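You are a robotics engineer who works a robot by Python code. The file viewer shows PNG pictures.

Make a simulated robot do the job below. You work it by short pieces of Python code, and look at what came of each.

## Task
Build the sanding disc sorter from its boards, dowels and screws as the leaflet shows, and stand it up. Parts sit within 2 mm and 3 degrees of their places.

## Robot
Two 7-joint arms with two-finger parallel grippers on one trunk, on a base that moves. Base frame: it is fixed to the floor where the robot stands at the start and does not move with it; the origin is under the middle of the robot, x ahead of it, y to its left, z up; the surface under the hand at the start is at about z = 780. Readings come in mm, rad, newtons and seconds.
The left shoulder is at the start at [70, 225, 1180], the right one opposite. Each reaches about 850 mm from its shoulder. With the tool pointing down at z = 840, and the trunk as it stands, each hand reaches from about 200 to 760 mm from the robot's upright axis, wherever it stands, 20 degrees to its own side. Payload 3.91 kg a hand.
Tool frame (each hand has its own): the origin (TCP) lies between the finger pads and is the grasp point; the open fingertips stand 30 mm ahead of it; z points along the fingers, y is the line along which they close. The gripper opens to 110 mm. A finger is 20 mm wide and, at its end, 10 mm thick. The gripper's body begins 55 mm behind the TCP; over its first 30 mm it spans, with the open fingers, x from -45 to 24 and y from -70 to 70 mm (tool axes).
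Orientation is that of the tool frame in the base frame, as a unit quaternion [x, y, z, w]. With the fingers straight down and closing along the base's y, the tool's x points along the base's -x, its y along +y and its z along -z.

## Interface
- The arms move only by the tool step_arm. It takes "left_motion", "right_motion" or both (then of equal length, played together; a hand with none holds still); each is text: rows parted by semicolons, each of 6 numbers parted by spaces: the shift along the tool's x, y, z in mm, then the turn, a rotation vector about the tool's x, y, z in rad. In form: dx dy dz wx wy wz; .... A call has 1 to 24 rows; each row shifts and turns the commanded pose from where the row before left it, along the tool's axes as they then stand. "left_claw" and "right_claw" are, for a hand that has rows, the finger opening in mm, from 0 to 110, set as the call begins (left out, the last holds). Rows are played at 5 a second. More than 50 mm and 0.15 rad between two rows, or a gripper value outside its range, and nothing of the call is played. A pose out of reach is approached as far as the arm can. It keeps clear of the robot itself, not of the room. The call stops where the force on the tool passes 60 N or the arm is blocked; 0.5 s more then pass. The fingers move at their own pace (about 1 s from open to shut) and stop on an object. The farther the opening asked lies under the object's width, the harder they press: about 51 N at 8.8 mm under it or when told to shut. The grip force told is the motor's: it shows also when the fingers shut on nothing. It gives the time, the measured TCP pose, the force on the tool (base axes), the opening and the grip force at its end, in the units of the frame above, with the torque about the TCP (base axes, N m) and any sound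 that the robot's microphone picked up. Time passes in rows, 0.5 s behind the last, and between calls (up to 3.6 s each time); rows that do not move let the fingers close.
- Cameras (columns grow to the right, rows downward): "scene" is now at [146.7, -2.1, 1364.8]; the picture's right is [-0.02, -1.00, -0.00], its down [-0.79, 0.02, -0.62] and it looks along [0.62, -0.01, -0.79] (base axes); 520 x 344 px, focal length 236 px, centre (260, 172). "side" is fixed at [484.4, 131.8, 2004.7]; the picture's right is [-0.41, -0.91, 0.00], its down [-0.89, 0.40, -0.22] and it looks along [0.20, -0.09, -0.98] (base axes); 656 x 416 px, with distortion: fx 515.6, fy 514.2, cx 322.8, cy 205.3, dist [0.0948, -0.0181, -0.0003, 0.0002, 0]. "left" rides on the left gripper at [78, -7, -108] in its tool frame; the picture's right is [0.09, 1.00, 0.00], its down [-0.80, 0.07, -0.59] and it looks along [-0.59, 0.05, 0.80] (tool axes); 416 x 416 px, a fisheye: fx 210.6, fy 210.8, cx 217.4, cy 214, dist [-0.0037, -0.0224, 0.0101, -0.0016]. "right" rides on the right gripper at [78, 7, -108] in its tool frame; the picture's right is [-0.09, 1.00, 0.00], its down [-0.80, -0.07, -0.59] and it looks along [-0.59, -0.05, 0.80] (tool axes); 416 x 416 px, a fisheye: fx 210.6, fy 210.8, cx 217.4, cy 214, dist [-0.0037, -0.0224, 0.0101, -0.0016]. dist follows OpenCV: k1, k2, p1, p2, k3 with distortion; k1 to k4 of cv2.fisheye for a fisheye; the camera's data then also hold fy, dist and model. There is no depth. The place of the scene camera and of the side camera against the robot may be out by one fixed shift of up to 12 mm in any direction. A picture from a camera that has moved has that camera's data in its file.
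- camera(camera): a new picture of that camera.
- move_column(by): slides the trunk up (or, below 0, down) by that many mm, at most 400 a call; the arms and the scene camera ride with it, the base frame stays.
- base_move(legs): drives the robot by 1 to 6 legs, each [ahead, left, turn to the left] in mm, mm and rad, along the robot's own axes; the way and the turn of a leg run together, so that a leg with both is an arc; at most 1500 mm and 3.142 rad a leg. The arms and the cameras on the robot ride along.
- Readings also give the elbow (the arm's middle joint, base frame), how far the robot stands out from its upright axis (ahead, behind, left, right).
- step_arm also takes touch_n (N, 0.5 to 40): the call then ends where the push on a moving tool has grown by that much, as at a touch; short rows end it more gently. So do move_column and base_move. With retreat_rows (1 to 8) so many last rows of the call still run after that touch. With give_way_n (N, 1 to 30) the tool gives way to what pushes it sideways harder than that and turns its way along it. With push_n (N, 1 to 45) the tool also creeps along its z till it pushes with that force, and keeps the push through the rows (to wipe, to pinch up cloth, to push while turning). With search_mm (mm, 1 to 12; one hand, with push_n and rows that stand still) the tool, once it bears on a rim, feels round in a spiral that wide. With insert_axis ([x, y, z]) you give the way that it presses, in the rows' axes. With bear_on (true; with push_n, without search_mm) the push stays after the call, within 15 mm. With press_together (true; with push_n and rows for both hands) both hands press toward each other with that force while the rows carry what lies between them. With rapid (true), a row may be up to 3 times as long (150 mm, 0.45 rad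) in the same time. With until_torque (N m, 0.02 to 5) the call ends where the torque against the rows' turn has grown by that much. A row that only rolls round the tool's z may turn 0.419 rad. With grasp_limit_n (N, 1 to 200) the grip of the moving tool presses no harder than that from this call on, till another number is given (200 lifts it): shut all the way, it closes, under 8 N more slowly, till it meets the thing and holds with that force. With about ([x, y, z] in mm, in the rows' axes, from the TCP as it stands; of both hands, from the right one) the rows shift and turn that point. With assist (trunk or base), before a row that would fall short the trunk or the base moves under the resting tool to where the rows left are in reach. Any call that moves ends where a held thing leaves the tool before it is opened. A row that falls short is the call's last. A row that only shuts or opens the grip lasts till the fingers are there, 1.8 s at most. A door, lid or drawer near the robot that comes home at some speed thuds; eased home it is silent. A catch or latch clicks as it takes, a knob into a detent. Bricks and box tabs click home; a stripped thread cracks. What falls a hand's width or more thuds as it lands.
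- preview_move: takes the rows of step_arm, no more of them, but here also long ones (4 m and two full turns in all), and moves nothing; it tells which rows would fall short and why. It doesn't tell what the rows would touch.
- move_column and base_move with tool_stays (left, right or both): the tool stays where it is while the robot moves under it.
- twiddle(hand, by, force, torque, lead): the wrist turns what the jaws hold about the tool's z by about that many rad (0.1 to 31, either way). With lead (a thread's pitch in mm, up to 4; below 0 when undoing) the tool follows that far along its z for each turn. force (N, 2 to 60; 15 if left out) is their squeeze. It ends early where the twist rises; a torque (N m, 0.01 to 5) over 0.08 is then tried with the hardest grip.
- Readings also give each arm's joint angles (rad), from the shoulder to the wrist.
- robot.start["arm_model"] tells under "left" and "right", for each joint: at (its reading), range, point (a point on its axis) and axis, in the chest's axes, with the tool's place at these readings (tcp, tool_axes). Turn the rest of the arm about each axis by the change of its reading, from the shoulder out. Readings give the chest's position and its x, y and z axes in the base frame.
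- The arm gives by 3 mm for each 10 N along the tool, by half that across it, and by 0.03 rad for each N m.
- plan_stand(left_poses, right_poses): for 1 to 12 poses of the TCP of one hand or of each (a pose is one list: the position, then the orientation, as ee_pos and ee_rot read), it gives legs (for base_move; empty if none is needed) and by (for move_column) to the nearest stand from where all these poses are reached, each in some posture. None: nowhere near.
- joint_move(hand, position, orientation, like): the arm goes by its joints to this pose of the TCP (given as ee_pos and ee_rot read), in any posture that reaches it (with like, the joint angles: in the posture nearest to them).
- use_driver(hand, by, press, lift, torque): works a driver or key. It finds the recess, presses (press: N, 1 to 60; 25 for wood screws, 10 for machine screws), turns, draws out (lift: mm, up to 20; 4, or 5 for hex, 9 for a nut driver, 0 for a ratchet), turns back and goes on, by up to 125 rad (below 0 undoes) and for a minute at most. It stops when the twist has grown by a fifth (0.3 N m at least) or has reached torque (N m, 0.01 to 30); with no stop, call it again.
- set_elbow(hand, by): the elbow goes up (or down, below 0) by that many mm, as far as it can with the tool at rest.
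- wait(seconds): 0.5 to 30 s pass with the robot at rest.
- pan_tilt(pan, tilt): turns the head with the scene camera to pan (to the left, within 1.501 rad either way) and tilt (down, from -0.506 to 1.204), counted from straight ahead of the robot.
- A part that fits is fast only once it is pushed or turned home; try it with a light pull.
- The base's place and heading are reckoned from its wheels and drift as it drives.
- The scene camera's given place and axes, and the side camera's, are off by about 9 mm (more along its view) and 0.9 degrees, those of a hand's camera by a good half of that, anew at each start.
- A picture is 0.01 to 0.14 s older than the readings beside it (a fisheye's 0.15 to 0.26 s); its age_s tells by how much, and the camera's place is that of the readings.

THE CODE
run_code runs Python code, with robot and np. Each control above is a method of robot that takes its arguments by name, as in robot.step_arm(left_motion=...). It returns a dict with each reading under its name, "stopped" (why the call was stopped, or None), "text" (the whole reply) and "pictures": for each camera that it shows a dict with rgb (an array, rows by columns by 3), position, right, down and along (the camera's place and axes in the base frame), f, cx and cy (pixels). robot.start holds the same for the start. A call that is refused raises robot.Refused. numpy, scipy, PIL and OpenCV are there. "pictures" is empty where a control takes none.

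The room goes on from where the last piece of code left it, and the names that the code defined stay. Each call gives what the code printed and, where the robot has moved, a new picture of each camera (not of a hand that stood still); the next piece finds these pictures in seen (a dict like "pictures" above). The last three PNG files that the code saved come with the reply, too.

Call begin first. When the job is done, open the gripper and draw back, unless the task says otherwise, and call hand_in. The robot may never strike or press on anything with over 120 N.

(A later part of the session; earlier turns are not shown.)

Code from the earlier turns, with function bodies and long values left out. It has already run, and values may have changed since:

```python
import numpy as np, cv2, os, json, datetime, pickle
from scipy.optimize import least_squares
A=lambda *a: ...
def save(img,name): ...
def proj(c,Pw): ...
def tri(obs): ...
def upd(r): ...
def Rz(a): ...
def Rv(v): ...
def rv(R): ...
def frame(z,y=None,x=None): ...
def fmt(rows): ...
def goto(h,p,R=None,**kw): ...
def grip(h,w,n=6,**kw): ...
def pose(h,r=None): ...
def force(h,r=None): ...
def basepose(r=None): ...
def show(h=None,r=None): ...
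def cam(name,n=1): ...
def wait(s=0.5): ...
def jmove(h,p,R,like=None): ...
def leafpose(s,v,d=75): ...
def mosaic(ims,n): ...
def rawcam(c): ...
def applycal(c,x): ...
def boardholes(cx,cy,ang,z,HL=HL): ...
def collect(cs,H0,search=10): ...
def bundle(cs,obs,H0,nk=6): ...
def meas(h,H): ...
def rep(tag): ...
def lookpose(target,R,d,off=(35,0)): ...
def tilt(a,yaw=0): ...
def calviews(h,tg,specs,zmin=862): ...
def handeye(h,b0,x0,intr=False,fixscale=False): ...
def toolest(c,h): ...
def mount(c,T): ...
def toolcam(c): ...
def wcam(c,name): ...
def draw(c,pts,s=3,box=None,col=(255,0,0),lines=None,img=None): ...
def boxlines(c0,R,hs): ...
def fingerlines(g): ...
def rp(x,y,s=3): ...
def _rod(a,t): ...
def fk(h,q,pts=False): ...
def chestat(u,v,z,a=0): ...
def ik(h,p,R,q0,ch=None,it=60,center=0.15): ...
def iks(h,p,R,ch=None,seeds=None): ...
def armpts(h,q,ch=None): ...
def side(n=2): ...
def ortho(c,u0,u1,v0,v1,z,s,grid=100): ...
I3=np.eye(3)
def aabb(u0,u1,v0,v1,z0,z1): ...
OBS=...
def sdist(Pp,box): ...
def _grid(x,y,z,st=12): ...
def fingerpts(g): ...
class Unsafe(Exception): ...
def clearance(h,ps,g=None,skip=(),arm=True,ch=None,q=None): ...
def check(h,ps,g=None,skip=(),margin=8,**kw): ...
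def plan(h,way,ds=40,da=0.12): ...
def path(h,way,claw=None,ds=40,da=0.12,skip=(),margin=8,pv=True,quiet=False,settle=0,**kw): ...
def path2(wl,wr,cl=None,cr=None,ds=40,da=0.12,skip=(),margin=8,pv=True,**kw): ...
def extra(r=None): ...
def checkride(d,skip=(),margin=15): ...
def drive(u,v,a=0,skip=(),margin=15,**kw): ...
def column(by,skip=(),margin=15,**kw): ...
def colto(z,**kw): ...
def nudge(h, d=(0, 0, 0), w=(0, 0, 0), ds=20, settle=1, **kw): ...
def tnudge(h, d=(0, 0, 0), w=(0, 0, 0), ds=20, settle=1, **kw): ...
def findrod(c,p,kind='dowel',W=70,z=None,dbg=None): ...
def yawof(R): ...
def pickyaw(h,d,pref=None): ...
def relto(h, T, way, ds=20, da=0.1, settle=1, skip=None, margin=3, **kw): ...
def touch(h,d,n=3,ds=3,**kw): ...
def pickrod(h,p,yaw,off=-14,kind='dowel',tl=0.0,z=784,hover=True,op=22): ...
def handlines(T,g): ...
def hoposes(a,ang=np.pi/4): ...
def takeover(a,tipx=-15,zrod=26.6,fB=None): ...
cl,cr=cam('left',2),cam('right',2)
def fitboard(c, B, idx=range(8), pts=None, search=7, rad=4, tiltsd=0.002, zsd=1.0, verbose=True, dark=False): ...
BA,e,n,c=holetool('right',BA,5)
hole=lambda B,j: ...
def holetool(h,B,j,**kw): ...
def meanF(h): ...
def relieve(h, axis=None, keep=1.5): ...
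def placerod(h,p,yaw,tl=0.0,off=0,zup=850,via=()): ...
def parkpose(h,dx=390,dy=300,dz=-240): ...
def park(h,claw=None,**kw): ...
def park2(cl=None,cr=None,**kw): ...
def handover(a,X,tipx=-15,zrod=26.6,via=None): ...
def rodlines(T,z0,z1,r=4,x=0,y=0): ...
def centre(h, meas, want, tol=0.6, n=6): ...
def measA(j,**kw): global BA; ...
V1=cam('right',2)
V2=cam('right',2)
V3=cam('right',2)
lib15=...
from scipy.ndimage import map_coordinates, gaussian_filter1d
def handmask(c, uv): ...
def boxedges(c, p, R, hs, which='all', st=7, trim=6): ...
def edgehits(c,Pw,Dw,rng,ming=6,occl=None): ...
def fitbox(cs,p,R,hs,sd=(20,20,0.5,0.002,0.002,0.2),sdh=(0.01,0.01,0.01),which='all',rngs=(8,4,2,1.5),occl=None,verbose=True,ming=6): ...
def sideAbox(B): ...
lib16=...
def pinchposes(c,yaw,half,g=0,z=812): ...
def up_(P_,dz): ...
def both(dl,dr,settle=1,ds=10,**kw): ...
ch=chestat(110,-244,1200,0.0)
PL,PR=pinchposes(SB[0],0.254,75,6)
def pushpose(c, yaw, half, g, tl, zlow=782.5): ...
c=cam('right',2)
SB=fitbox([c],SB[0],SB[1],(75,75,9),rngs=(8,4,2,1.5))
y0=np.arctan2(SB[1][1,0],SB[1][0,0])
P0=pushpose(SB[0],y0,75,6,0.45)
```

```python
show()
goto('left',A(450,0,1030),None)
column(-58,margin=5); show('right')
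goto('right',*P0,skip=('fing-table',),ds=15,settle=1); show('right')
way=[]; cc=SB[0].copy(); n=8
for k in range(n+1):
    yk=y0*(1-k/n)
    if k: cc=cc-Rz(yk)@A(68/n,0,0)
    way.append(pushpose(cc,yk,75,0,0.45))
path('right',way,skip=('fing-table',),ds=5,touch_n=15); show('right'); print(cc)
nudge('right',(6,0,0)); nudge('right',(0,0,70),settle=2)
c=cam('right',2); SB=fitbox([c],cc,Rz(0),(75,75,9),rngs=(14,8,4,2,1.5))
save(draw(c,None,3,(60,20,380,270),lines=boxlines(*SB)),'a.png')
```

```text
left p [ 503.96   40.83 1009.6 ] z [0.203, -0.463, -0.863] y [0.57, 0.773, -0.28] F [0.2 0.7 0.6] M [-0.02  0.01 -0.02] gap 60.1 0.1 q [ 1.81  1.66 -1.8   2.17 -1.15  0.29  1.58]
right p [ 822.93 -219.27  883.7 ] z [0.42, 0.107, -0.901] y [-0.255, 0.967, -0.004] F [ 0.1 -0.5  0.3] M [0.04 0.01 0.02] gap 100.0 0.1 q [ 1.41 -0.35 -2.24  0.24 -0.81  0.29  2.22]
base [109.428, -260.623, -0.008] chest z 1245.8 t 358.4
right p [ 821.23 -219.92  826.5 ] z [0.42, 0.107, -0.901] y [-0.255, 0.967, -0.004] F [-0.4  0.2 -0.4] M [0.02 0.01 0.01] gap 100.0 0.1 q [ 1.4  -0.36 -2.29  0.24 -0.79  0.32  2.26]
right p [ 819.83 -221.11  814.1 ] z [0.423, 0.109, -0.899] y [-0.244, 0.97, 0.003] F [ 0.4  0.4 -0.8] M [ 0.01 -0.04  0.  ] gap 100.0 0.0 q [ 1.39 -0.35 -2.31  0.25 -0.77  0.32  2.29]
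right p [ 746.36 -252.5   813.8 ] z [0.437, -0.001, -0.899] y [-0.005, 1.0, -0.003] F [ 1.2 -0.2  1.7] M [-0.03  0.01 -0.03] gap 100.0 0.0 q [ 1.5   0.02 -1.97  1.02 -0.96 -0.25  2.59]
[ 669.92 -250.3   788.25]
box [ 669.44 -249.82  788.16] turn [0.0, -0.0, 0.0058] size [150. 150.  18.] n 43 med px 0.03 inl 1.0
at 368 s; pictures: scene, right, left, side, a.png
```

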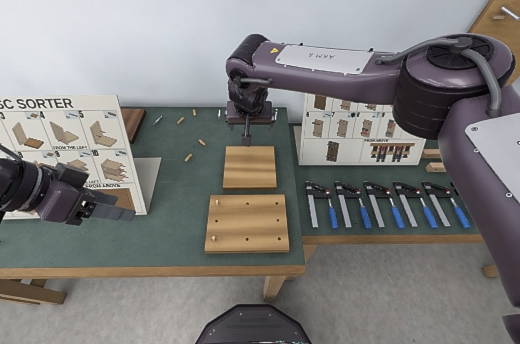

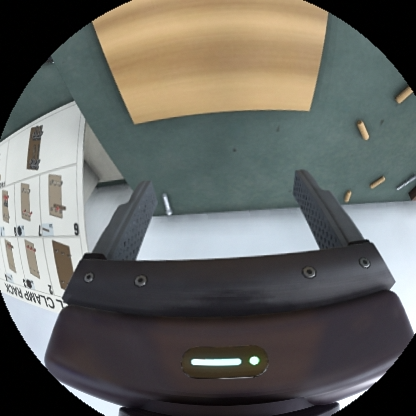

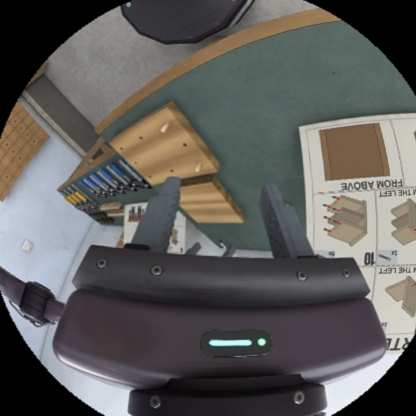

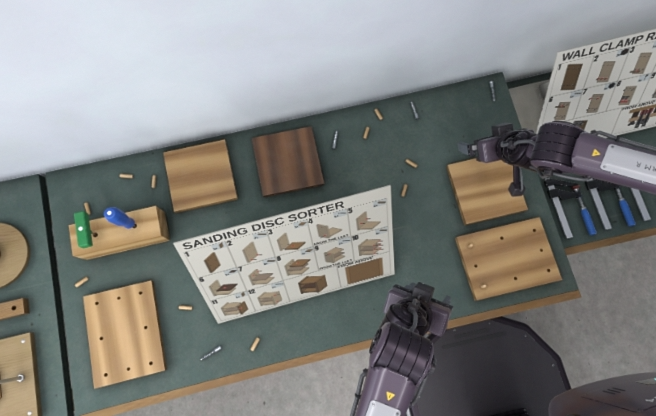

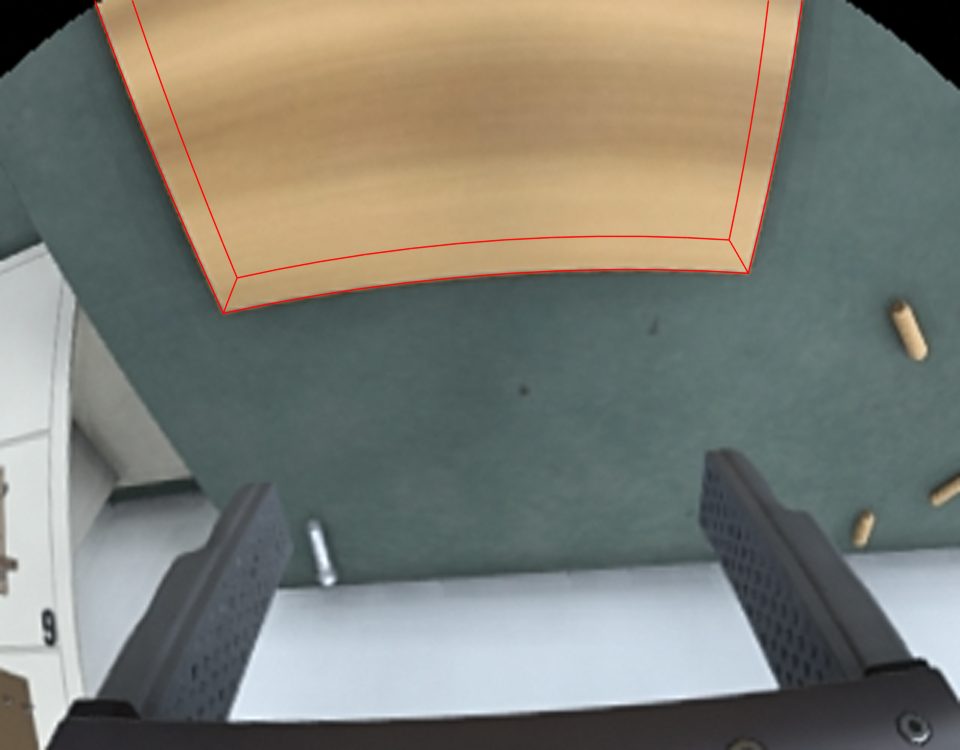

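```python
yb=np.arctan2(SB[1][1,0],SB[1][0,0])
PL,PR=pinchposes(SB[0],yb,75,6)
path('right',[(A(690,-330,920),tilt(0.1,0.8)),up_(PR,80)],claw=66)
path('left',[(A(500,-120,950),tilt(0.1,-1.2)),up_(PL,80)],claw=66)
path2([up_(PL,30)],[up_(PR,30)],ds=20); wait(); show()
cl,cr=cam('left',2),cam('right',2)
for c in(cl,cr): fitbox([c],SB[0],SB[1],(75,75,9),rngs=(6,4,2,1.5))
save(mosaic([draw(c,None,3,(80,100,360,270),lines=boxlines(*SB)) for c in(cl,cr)],2),'a.png')
```

```text
left p [ 669.36 -159.47  842.8 ] z [0.001, 0.004, -1.0] y [1.0, 0.004, 0.001] F [ 0.   0.  -0.3] M [ 0.   -0.01  0.  ] gap 66.1 0.1 q [ 1.74  0.26 -2.14  1.29 -1.1   0.28  1.06]
right p [ 668.8  -341.09  843.1 ] z [0.003, 0.003, -1.0] y [-1.0, -0.007, -0.003] F [ 0.2 -0.8  0.6] M [ 0.03 -0.    0.  ] gap 65.8 0.0 q [ 1.76  0.18 -2.19  1.27 -1.05  0.34  1.11]
base [109.408, -260.525, -0.008] chest z 1188.0 t 377.1
box [ 668.04 -252.07  788.07] turn [-0.0002, 0.0, -0.0036] size [150. 150.  18.] n 27 med px 0.13 inl 1.0
box [ 668.02 -250.3   788.26] turn [-0.0, -0.0, -0.0011] size [150. 150.  18.] n 22 med px 0.14 inl 0.91
at 377 s; pictures: scene, right, left, side, a.png
```

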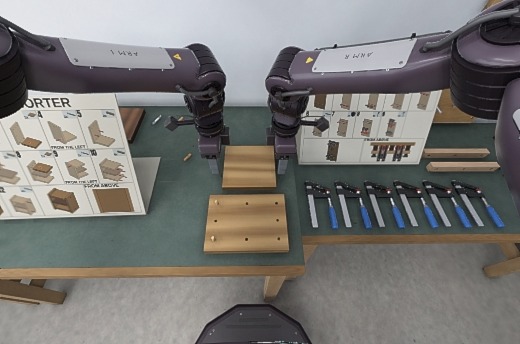

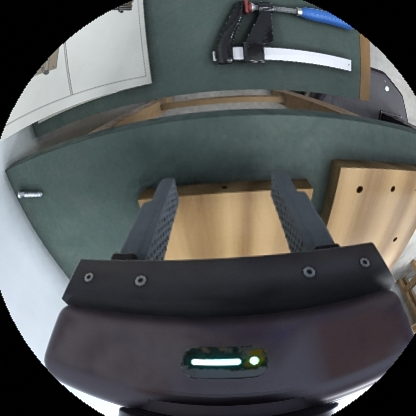

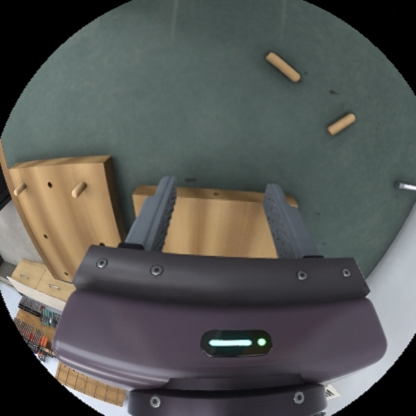

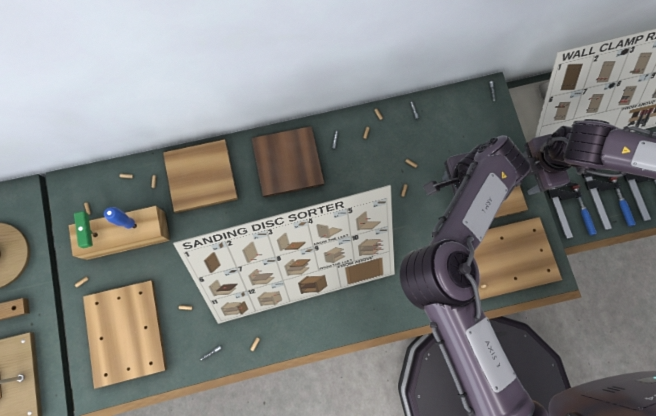

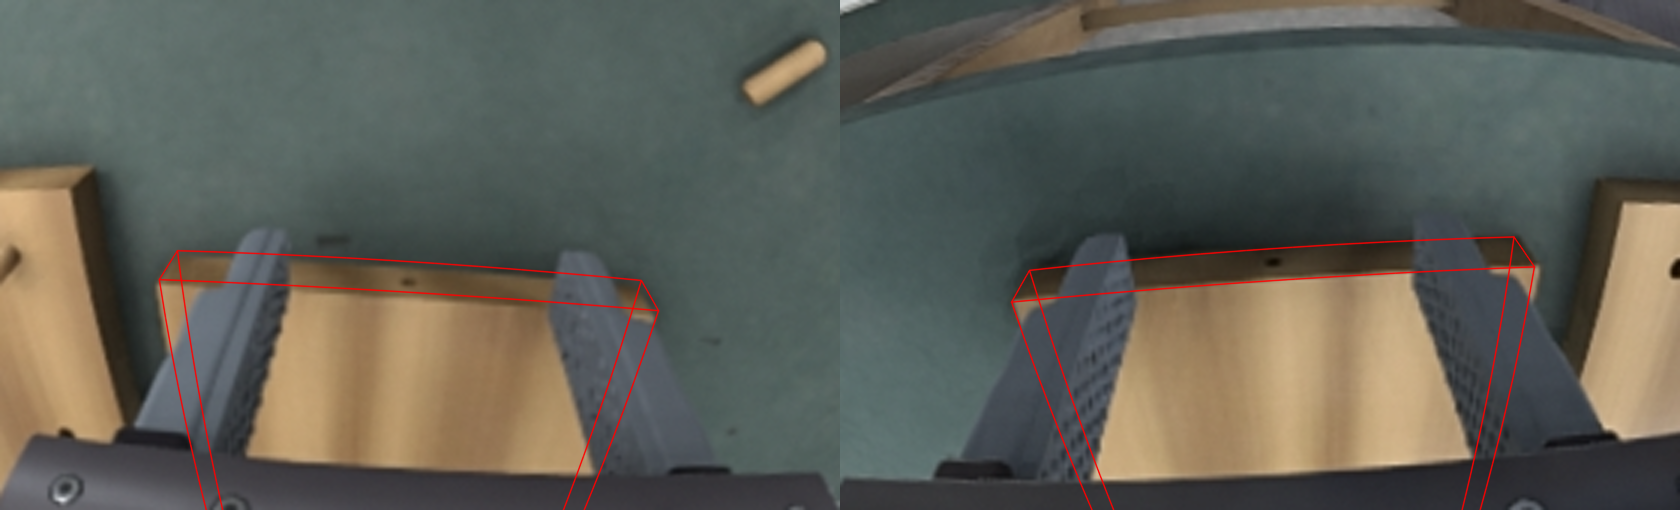

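```python
both((0,0,812.3-pose('left')[0][2]),(0,0,812.3-pose('right')[0][2]),touch_n=4); show()
both((0,-5,0),(0,5,0),ds=2.5)
def squeeze(n=15,rows=8):
    pl,pr=pose('left')[0],pose('right'); ab=pr[1].T@((pl+pr[0])/2-pr[0])
    z=fmt([np.zeros(6)]*rows)
    r=upd(robot.step_arm(left_motion=z,right_motion=z,push_n=n,press_together=True,about=[float(x) for x in ab])); extra(); return r
squeeze(15); show()
wait(); F0=force('left')+force('right')
column(20,skip=('table',)); wait(1); show(); print(force('left')+force('right')-F0)
```

```text
left p [ 670.63 -158.71  812.3 ] z [0.002, 0.006, -1.0] y [1.0, 0.004, 0.002] F [0.4 0.3 0.5] M [-0.01 -0.   -0.02] gap 66.1 0.1 q [ 1.67  0.24 -2.15  1.24 -1.06  0.26  1.05]
right p [ 668.31 -341.19  813.5 ] z [0.003, 0.003, -1.0] y [-1.0, -0.01, -0.003] F [-0.3 -1.4 -0.9] M [ 0.01 -0.01 -0.01] gap 65.8 0.0 q [ 1.69  0.16 -2.2   1.22 -1.02  0.3   1.09]
base [109.428, -260.623, -0.008] chest z 1188.0 t 378.8
left p [ 670.26 -165.    812.8 ] z [0.001, 0.017, -1.0] y [1.0, 0.007, 0.001] F [ 0.9 15.2  4.3] M [ 0.28  0.01 -0.24] gap 66.1 0.8 q [ 1.66  0.21 -2.15  1.22 -1.08  0.26  1.06]
right p [ 668.66 -333.27  812.8 ] z [0.003, -0.018, -1.0] y [-1.0, -0.009, -0.003] F [  0.2 -15.8   2. ] M [-0.2  -0.03  0.13] gap 65.8 0.1 q [ 1.68  0.13 -2.2   1.19 -1.04  0.31  1.1 ]
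base [109.428, -260.623, -0.008] chest z 1188.0 t 381.4
left p [ 670.44 -164.36  830.9 ] z [-0.002, 0.023, -1.0] y [1.0, 0.007, -0.002] F [-0.1 14.8 -1.9] M [ 0.26 -0.01 -0.18] gap 66.1 0.4 q [ 1.67  0.21 -2.15  1.22 -1.08  0.26  1.06]
right p [ 669.13 -333.07  830.8 ] z [-0.001, -0.02, -1.0] y [-1.0, -0.008, 0.001] F [  0.3 -15.8  -1. ] M [-0.24 -0.01  0.13] gap 65.8 0.1 q [ 1.68  0.13 -2.2   1.19 -1.04  0.31  1.1 ]
base [109.408, -260.525, -0.008] chest z 1206.8 t 383.9
[-1.59 -1.74 -7.5 ]
at 384 s; pictures: scene, right, left, side
```

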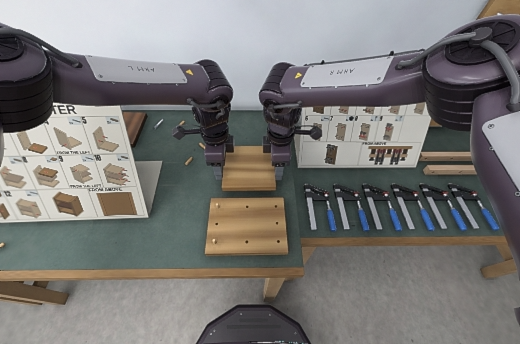

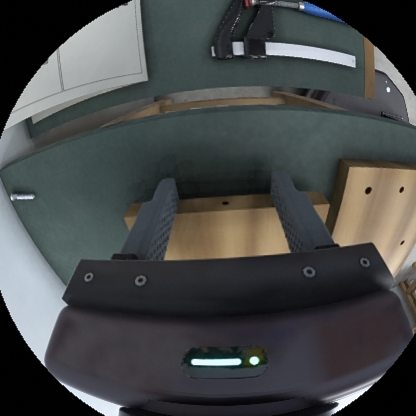

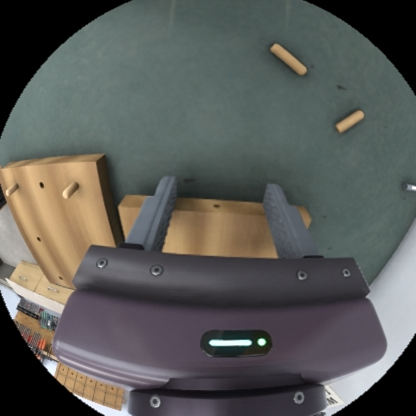

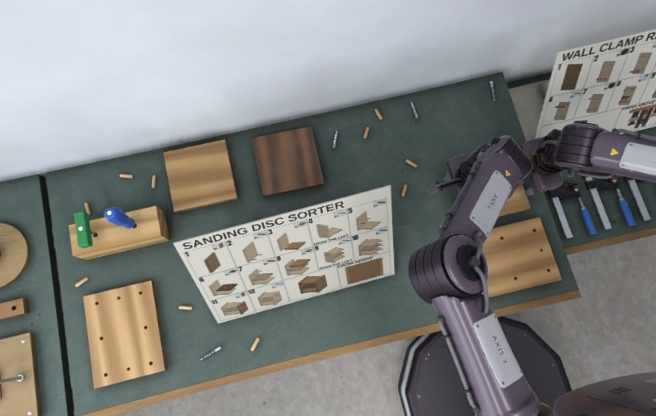

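```python
def carried(hs=(75,75,9),dz=-23.5,img=False):
    cl,cr=cam('left'),cam('right'); c0=(cl['T'][0]+cr['T'][0])/2+A(0,0,dz); d=cl['T'][0]-cr['T'][0]; R=Rz(np.arctan2(-d[0],d[1]))
    B=fitbox([cl,cr],c0,R,hs,sd=(10,0.7,10,0.05,0.05,0.02),rngs=(6,4,2,1.5),verbose=False)
    print('board rel',B[0]-c0,rv(R.T@B[1]).round(3).tolist(),'F',force('left').round(1),force('right').round(1))
    if img: save(mosaic([draw(c,None,3,(80,100,360,270),lines=boxlines(*B)) for c in(cl,cr)],2),'a.png')
    return B
carried(); wait(3); carried()
column(45); B=carried()
b=basepose(); drive(b[0]+450-B[0][0],b[1],b[2]); B=carried(img=True); print(B[0])
```

```text
board rel [-1.78 -0.23 -0.2 ] [-0.01, 0.001, 0.013] F [-0.1 14.8 -1.9] [  0.3 -15.8  -1. ]
board rel [-1.8  -0.26 -0.18] [-0.009, 0.0, 0.013] F [-0.8 15.8 -0.8] [  0.8 -15.4  -1.6]
board rel [-1.49 -0.05  0.18] [-0.005, 0.0, 0.012] F [ 0.5 14.7 -1.4] [  0.1 -15.1  -1.4]
board rel [-0.9   0.04  1.05] [0.0, -0.001, 0.01] F [ 1.  15.5 -1.1] [  0.1 -15.9  -1.3]
[ 449.65 -248.17  853.85]
at 390 s; pictures: scene, right, left, side, a.png
```

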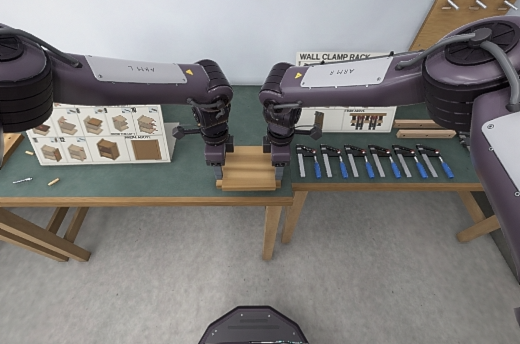

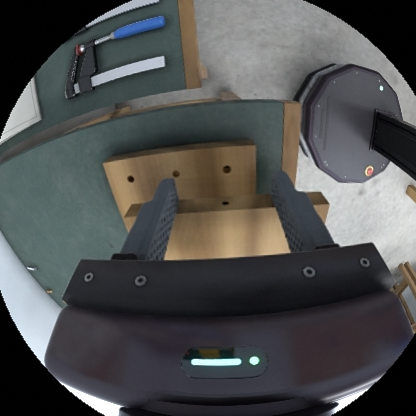

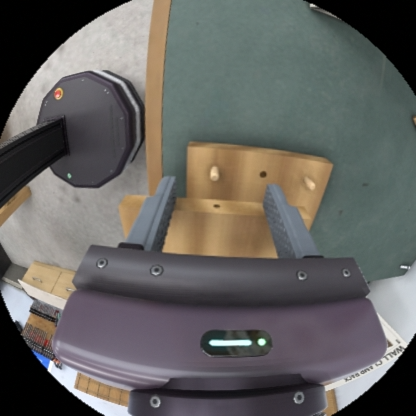

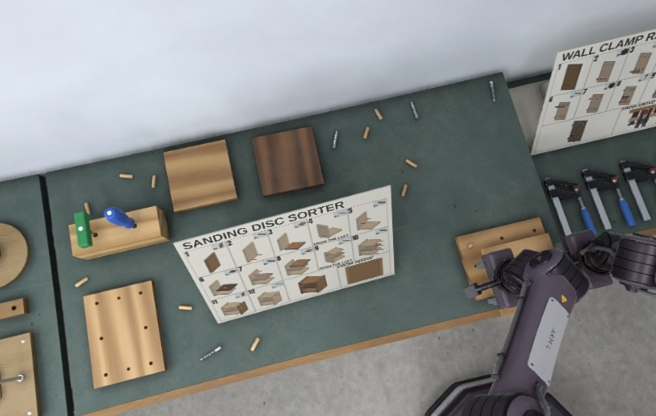

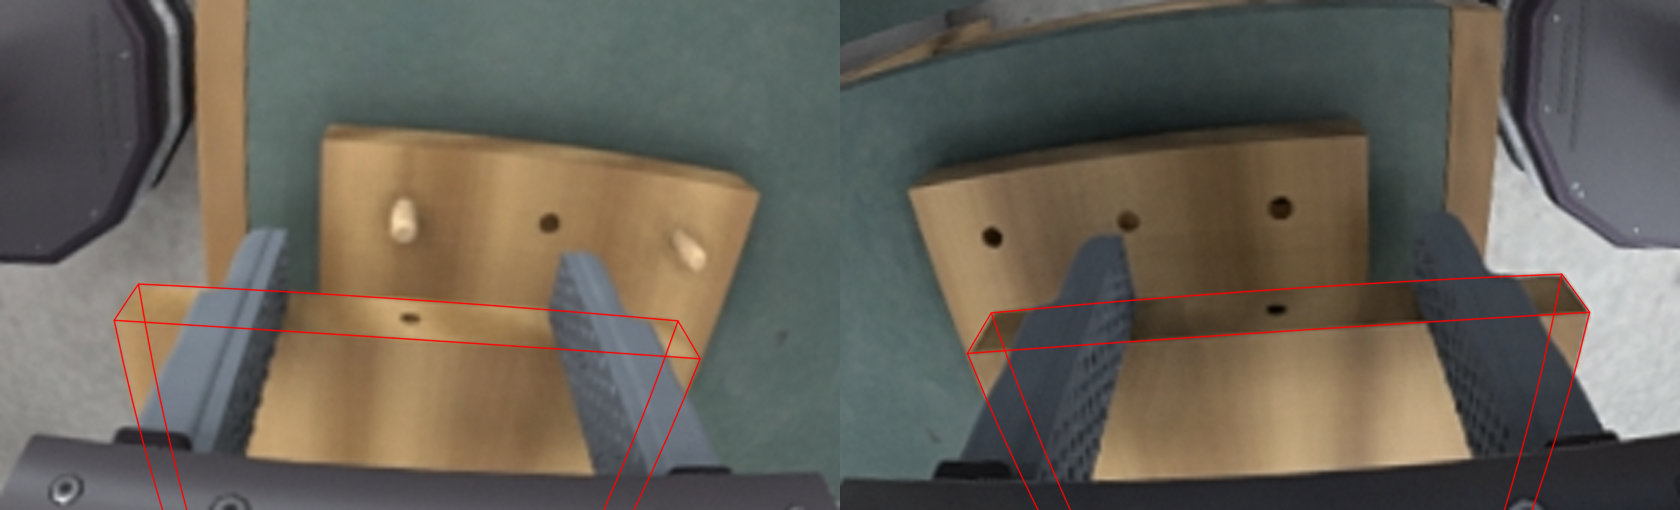

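```python
b=basepose(); drive(b[0]-15,b[1]+380,b[2]); B=carried(); print(B[0])
def tableedge(c,v,u0=372):
    # outer rim of the wooden edge band, along a few lines
    out=[]
    for vv in v:
        us=np.arange(u0-25,u0+45,0.25); Pw=np.c_[us,np.full_like(us,vv),np.full_like(us,780)]; uv=proj(c,Pw)
        if handmask(c,uv).any(): continue
        im=c['rgb'].astype(np.float32); r,g,bl=[map_coordinates(im[...,k],[uv[:,1],uv[:,0]],order=1) for k in range(3)]
        w=(r-bl)/(r+g+bl)>0.09; idx=np.nonzero(w)[0]
        if len(idx): out.append((vv,us[idx[0]],us[idx[-1]]))
    return np.array(out)
cl,cr=cam('left',2),cam('right',2)
print(tableedge(cl,np.arange(240,340,20))); print(tableedge(cr,np.arange(-80,30,20)))
save(mosaic([ortho(cl,330,520,180,380,780,3,50),ortho(cr,330,520,-120,80,780,3,50)],2),'a.png')
```

```text
board rel [-1.48  0.13 -0.07] [-0.006, -0.001, 0.006] F [ 0.6 16.2 -0.9] [  0.6 -15.1  -1.3]
[433.98 130.58 852.52]
[[240.   370.75 388.75]
 [260.   371.25 388.75]
 [280.   371.5  388.75]
 [300.   371.75 388.75]
 [320.   371.75 388.75]]
[[-80.   372.   388.75]
 [-60.   372.   388.75]
 [-40.   372.   388.75]
 [-20.   371.5  388.75]
 [  0.   371.25 388.5 ]
 [ 20.   371.75 388.75]]
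at 405 s; pictures: scene, right, left, side, a.png
```

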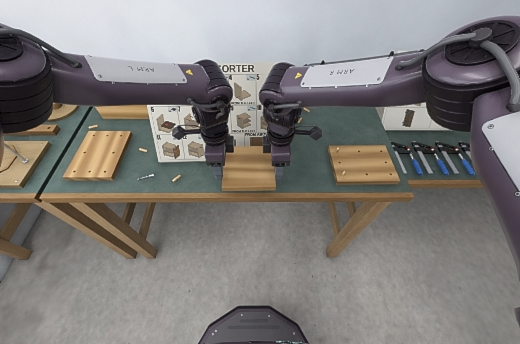

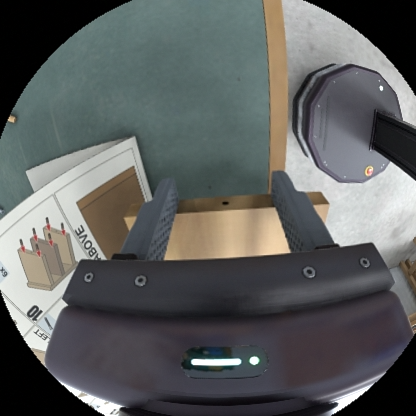

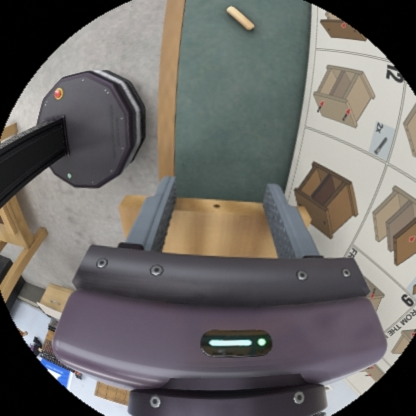

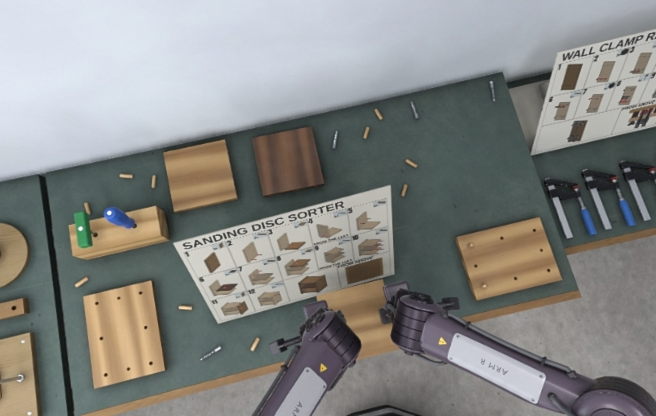

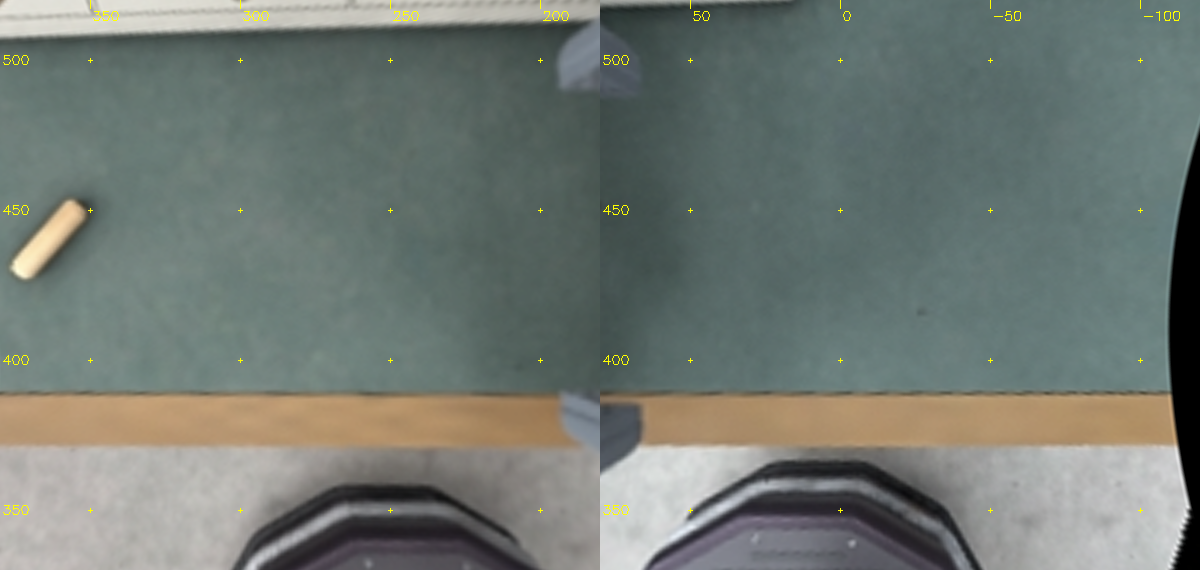

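```python
OBS['table']=aabb(371.5,950,-377,1800,735,780)
b=basepose(); drive(b[0]+402-B[0][0],b[1],b[2]); B=carried(); print(B[0])
column(789+8-B[0][2]); B=carried(); print(B[0])
r=column(-12,skip=('table',),touch_n=3); show()
B=carried(); print(B[0])
```

```text
board rel [-1.32  0.13  0.1 ] [0.005, 0.0, 0.005] F [ 0.5 15.5 -1.6] [ -0.3 -15.5  -1.5]
[401.88 130.53 853.2 ]
Traceback (most recent call last):
  File "code46", line 4, in <module>
    column(789+8-B[0][2]); B=carried(); print(B[0])
    ~~~~~~^^^^^^^^^^^^^^^
Unsafe: left too near: {'fing-table': 11.1}
at 406 s; pictures: scene, right, left, side
```

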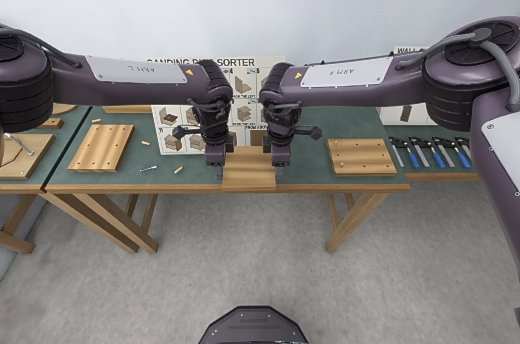

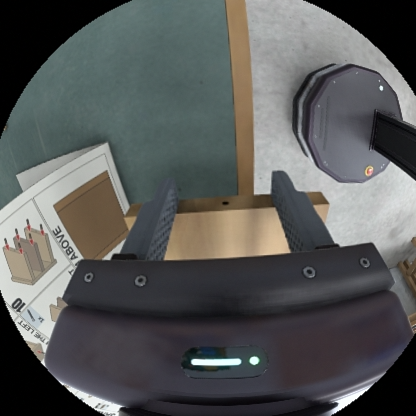

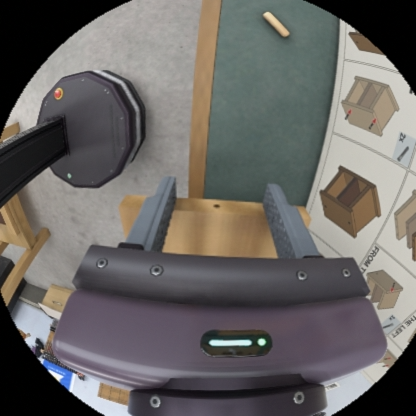

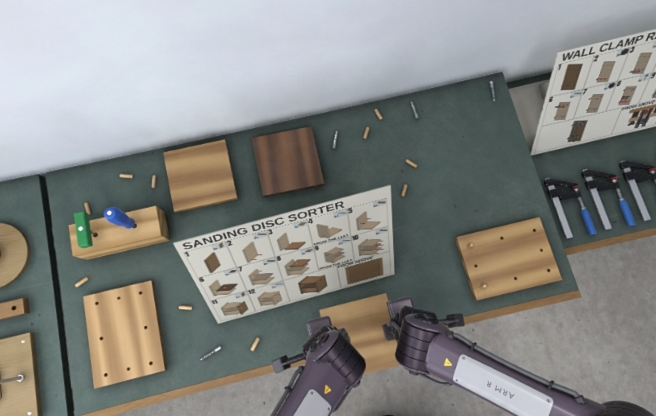

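```python
column(789+8-B[0][2],skip=('fing-table',)); B=carried(); print(B[0])
r=column(-12,skip=('fing-table',),touch_n=3); show()
B=carried(); print(B[0])
both((0,12,0),(0,-12,0),ds=3); show()
both((0,0,90),(0,0,90),ds=20,settle=2)
cl,cr=cam('left',2),cam('right',2)
SB=fitbox([cl,cr],A(B[0][0],B[0][1],789),B[1],(75,75,9),rngs=(6,4,2,1.5))
```

```text
board rel [-1.43  0.07 -0.13] [-0.002, 0.003, 0.007] F [-0.6 15.7 -0.9] [  1.1 -14.4  -1.3]
[401.89 130.69 795.57]
STOPPED the force on the tool changed by as much as was asked; the commanded pose is now the measured one
   >> stopped: the force on the tool changed by as much as was asked; the commanded pose is now the measured one
left p [405.85 214.59 812.5 ] z [-0.003, 0.025, -1.0] y [1.0, 0.01, -0.002] F [-0.7  1.1  0.4] M [ 0.01 -0.01 -0.04] gap 66.0 0.2 q [ 1.67  0.2  -2.16  1.22 -1.08  0.27  1.06]
right p [403.49  46.06 812.6 ] z [-0.0, -0.023, -1.0] y [-1.0, -0.01, 0.001] F [ 0.  -1.2 -0.4] M [-0.02 -0.04  0.  ] gap 65.8 0.2 q [ 1.69  0.12 -2.21  1.19 -1.04  0.32  1.11]
base [-158.632, 115.791, -0.005] chest z 1188.3 t 408.8
STOPPED the force on the tool changed by as much as was asked; the commanded pose is now the measured one
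board rel [-2.21  0.19  0.07] [-0.0, 0.002, 0.022] F [-0.7  1.1  0.4] [ 0.  -1.2 -0.4]
[402.37 130.63 789.04]
left p [404.05 226.16 813.2 ] z [-0.002, 0.02, -1.0] y [1.0, 0.01, -0.002] F [ 0.1 -0.7 -0.4] M [-0.03 -0.04  0.01] gap 66.1 0.1 q [ 1.68  0.24 -2.16  1.24 -1.07  0.26  1.05]
right p [402.19  34.18 813.  ] z [-0.002, -0.019, -1.0] y [-1.0, -0.012, 0.003] F [0.6 0.8 0.1] M [0.01 0.   0.  ] gap 65.8 0.0 q [ 1.7   0.16 -2.21  1.22 -1.03  0.3   1.09]
base [-158.514, 115.712, -0.005] chest z 1188.3 t 410.1
box [402.47 130.5  790.98] turn [0.0001, -0.0002, -0.0027] size [150. 150.  18.] n 73 med px 0.19 inl 0.88
at 412 s; pictures: scene, right, left, side
```

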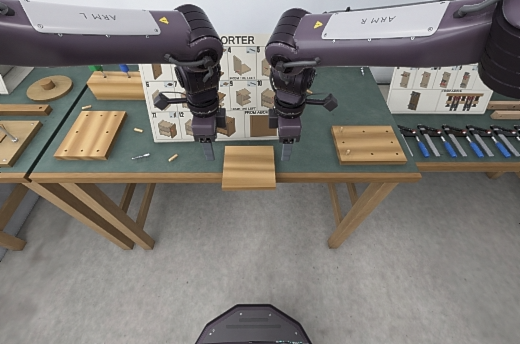

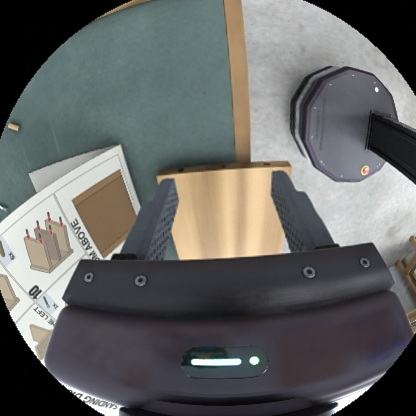

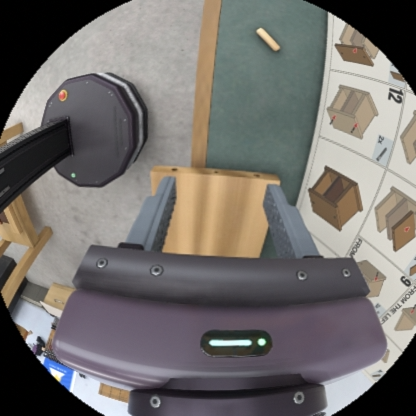

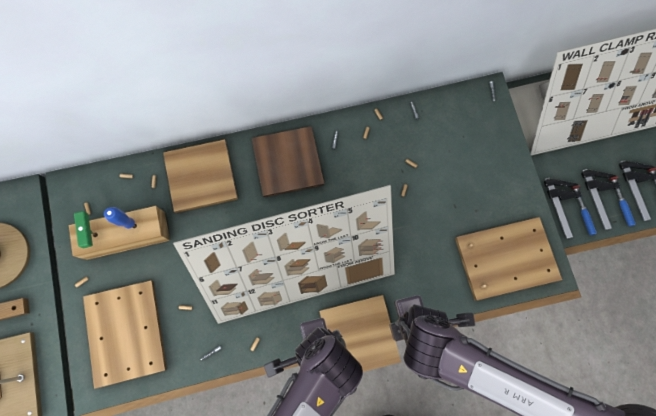

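```python
RHL=frame((1,0,0),y=(0,0,1))   # left: camera to +v
RHR=frame((1,0,0),y=(0,0,-1))  # right: camera to -v
print(RHL[:,0],RHR[:,0])
for bu in(-160,-260,-340):
  for bv in(0,-100):
    for cz in(1050,1180):
        ch=chestat(bu,bv,cz)
        print(bu,bv,cz,[iks('left',A(u,130,789),RHL,ch)[:1] for u in(280,338)])
```

```text
[0. 1. 0.] [ 0. -1.  0.]
-160 0 1050 [[(array([-0.16,  0.61, -0.98,  2.17,  1.08, -0.16, -1.49]), 0.34)], [(array([ 0.12,  0.64, -1.09,  2.03,  1.11, -0.33, -1.34]), 0.36)]]
-160 0 1180 [[(array([-0.14,  0.5 , -1.03,  1.72,  1.09,  0.05, -1.2 ]), 0.38)], [(array([ 0.11,  0.51, -1.17,  1.58,  1.12, -0.1 , -1.07]), 0.35)]]
-160 -100 1050 [[(array([-0.4 ,  0.89, -0.65,  2.24,  0.94, -0.15, -1.19]), 0.27)], [(array([-0.19,  0.84, -0.67,  2.11,  0.84, -0.24, -1.12]), 0.4)]]
-160 -100 1180 [[(array([-0.33,  0.67, -0.74,  1.79,  0.92,  0.12, -1.05]), 0.55)], [(array([-0.16,  0.63, -0.75,  1.68,  0.84,  0.06, -1.01]), 0.62)]]
-260 0 1050 [[(array([ 0.12,  0.55, -0.95,  1.94,  0.95, -0.33, -1.31]), 0.52)], [(array([ 0.28,  0.51, -0.95,  1.77,  0.85, -0.38, -1.19]), 0.61)]]
-260 0 1180 [[(array([ 0.07,  0.4 , -0.95,  1.51,  0.92, -0.03, -1.12]), 0.55)], [(array([ 0.21,  0.35, -0.95,  1.34,  0.85, -0.05, -1.04]), 0.62)]]
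-260 -100 1050 [[(array([-0.05,  0.8 , -0.69,  2.  ,  0.76, -0.29, -1.06]), 0.51)], [(array([ 0.13,  0.74, -0.72,  1.84,  0.66, -0.31, -0.99]), 0.68)]]
-260 -100 1180 [[(array([-0.04,  0.6 , -0.77,  1.58,  0.79,  0.03, -0.98]), 0.68)], [(array([ 0.12,  0.53, -0.78,  1.41,  0.71,  0.01, -0.93]), 0.75)]]
-340 0 1050 [[(array([ 0.33,  0.49, -0.94,  1.7 ,  0.81, -0.38, -1.15]), 0.65)], [(array([ 0.63,  0.51, -1.19,  1.47,  0.8 , -0.48, -0.88]), 0.66)]]
-340 0 1180 [[(array([ 0.43,  0.4 , -1.24,  1.23,  0.97, -0.21, -0.83]), 0.5)], [(array([ 0.42,  0.23, -0.94,  1.02,  0.75, -0.03, -0.92]), 0.63)]]
-340 -100 1050 [[(array([ 0.2 ,  0.71, -0.73,  1.76,  0.63, -0.31, -0.97]), 0.75)], [(array([ 0.37,  0.62, -0.76,  1.56,  0.54, -0.29, -0.9 ]), 0.93)]]
-340 -100 1180 [[(array([ 0.19,  0.51, -0.79,  1.34,  0.69,  0.01, -0.91]), 0.78)], [(array([ 0.36,  0.41, -0.81,  1.11,  0.62,  0.04, -0.86]), 0.82)]]
at 412 s; pictures: none, as the robot has not moved
```

```python
OBS['shelf']=SB
park('right',40)
drive(-280,-30,0)
path('left',[(A(270,120,880),frame((1,0,-1),x=(0,1,0))),(A(275,130,830),RHL)],claw=50); 
goto('left',A(280,130,789),RHL,settle=2); show()
c=cam('left',2); SB=fitbox([c],A(SB[0][0],SB[0][1],789),SB[1],(75,75,9),rngs=(6,4,2,1.5),sd=(10,10,3,0.002,0.002,0.05))
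save(draw(c,None,3,(60,60,380,270),lines=boxlines(*SB)),'a.png')
```

```text
left p [280.91 129.38 787.9 ] z [1.0, -0.006, 0.003] y [-0.003, 0.001, 1.0] F [ 0.4 -0.1  0.4] M [0.06 0.04 0.  ] gap 50.3 0.1 q [ 0.75  0.54 -1.99  1.32  1.37 -0.59 -0.58]
right p [ 115.26 -332.27  947.4 ] z [0.209, 0.461, -0.862] y [-0.562, 0.778, 0.28] F [ 0.5  0.3 -0.1] M [-0.04  0.02  0.03] gap 39.8 0.1 q [ 2.    1.66 -2.01  2.15 -1.14  0.28  1.56]
base [-280.006, -28.15, -0.001] chest z 1190.3 t 421.3
box [399.55 127.54 788.93] turn [0.0075, -0.0101, -0.0057] size [150. 150.  18.] n 120 med px 0.13 inl 0.89
at 421 s; pictures: scene, right, left, side, a.png
```

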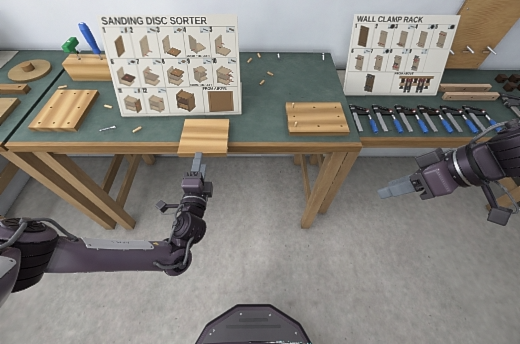

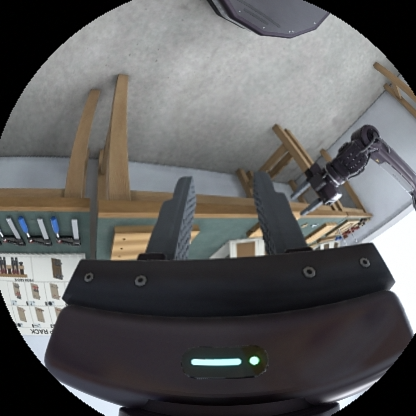

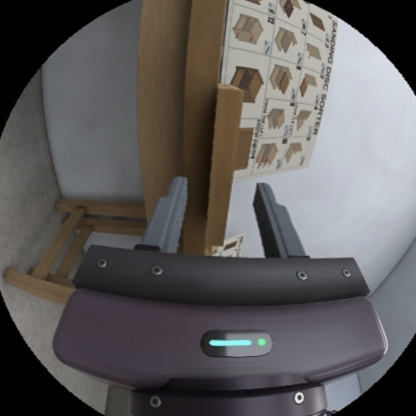

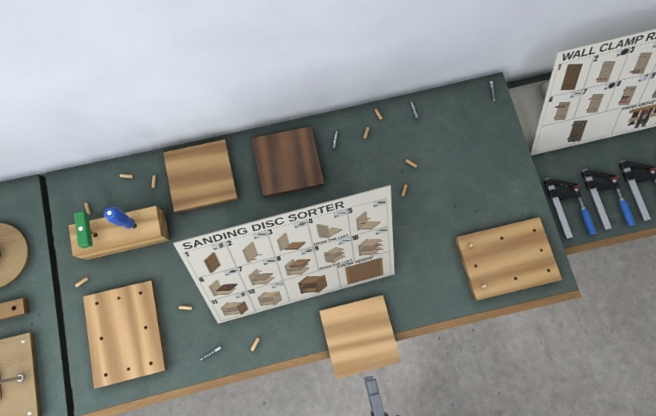

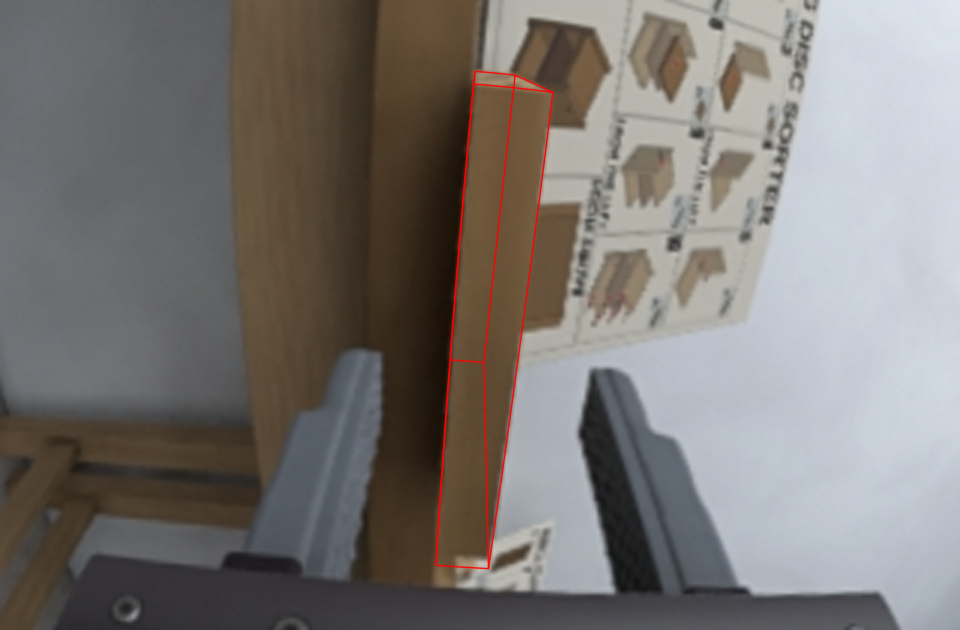

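```python
yb=np.arctan2(SB[1][1,0],SB[1][0,0]); print(yb)
Rg=Rz(yb)@RHL; pg=A(SB[0][0],SB[0][1],789.3)-Rg[:,2]*65
r=relto('left',c['T'],[(pg-Rg[:,2]*30,Rg),(pg,Rg)],ds=6,touch_n=4); show('left')
grip('left',0,n=7); show('left')
nudge('left',(0,0,12),ds=4); nudge('left',(0,0,60),ds=15); wait(); show('left')
c=cam('left',2); t=toolcam(c)
IH=fitbox([t],A(0,0,65),I3,(75,9,75),sd=(5,0.5,5,0.02,0.05,0.01),rngs=(5,3,2,1.5))
save(draw(t,None,3,(60,60,380,270),lines=boxlines(*IH)),'a.png')
```

```text
-0.0011589527312093125
left p [335.   129.68 789.4 ] z [1.0, 0.005, 0.004] y [-0.004, 0.002, 1.0] F [ 0.3 -0.6 -0.4] M [-0.02 -0.01  0.  ] gap 50.3 0.1 q [ 0.75  0.49 -1.84  1.18  1.19 -0.54 -0.49]
left p [334.61 129.6  789.5 ] z [1.0, 0.005, -0.0] y [0.0, -0.002, 1.0] F [-0.5 -0.2 -0.1] M [-0.04  0.02 -0.03] gap 17.6 50.6 q [ 0.75  0.5  -1.84  1.19  1.18 -0.55 -0.5 ]
left p [333.02 127.85 861.3 ] z [1.0, 0.007, -0.006] y [0.006, -0.001, 1.0] F [-0.1  0.2 -3.4] M [-0.01  0.16  0.  ] gap 17.6 50.7 q [ 0.86  0.64 -1.83  1.49  1.18 -0.63 -0.64]
box [ 1.08  1.58 66.56] turn [-0.0186, 0.0135, -0.0009] size [150.  18. 150.] n 43 med px 0.15 inl 0.77
at 430 s; pictures: scene, left, side, a.png
```

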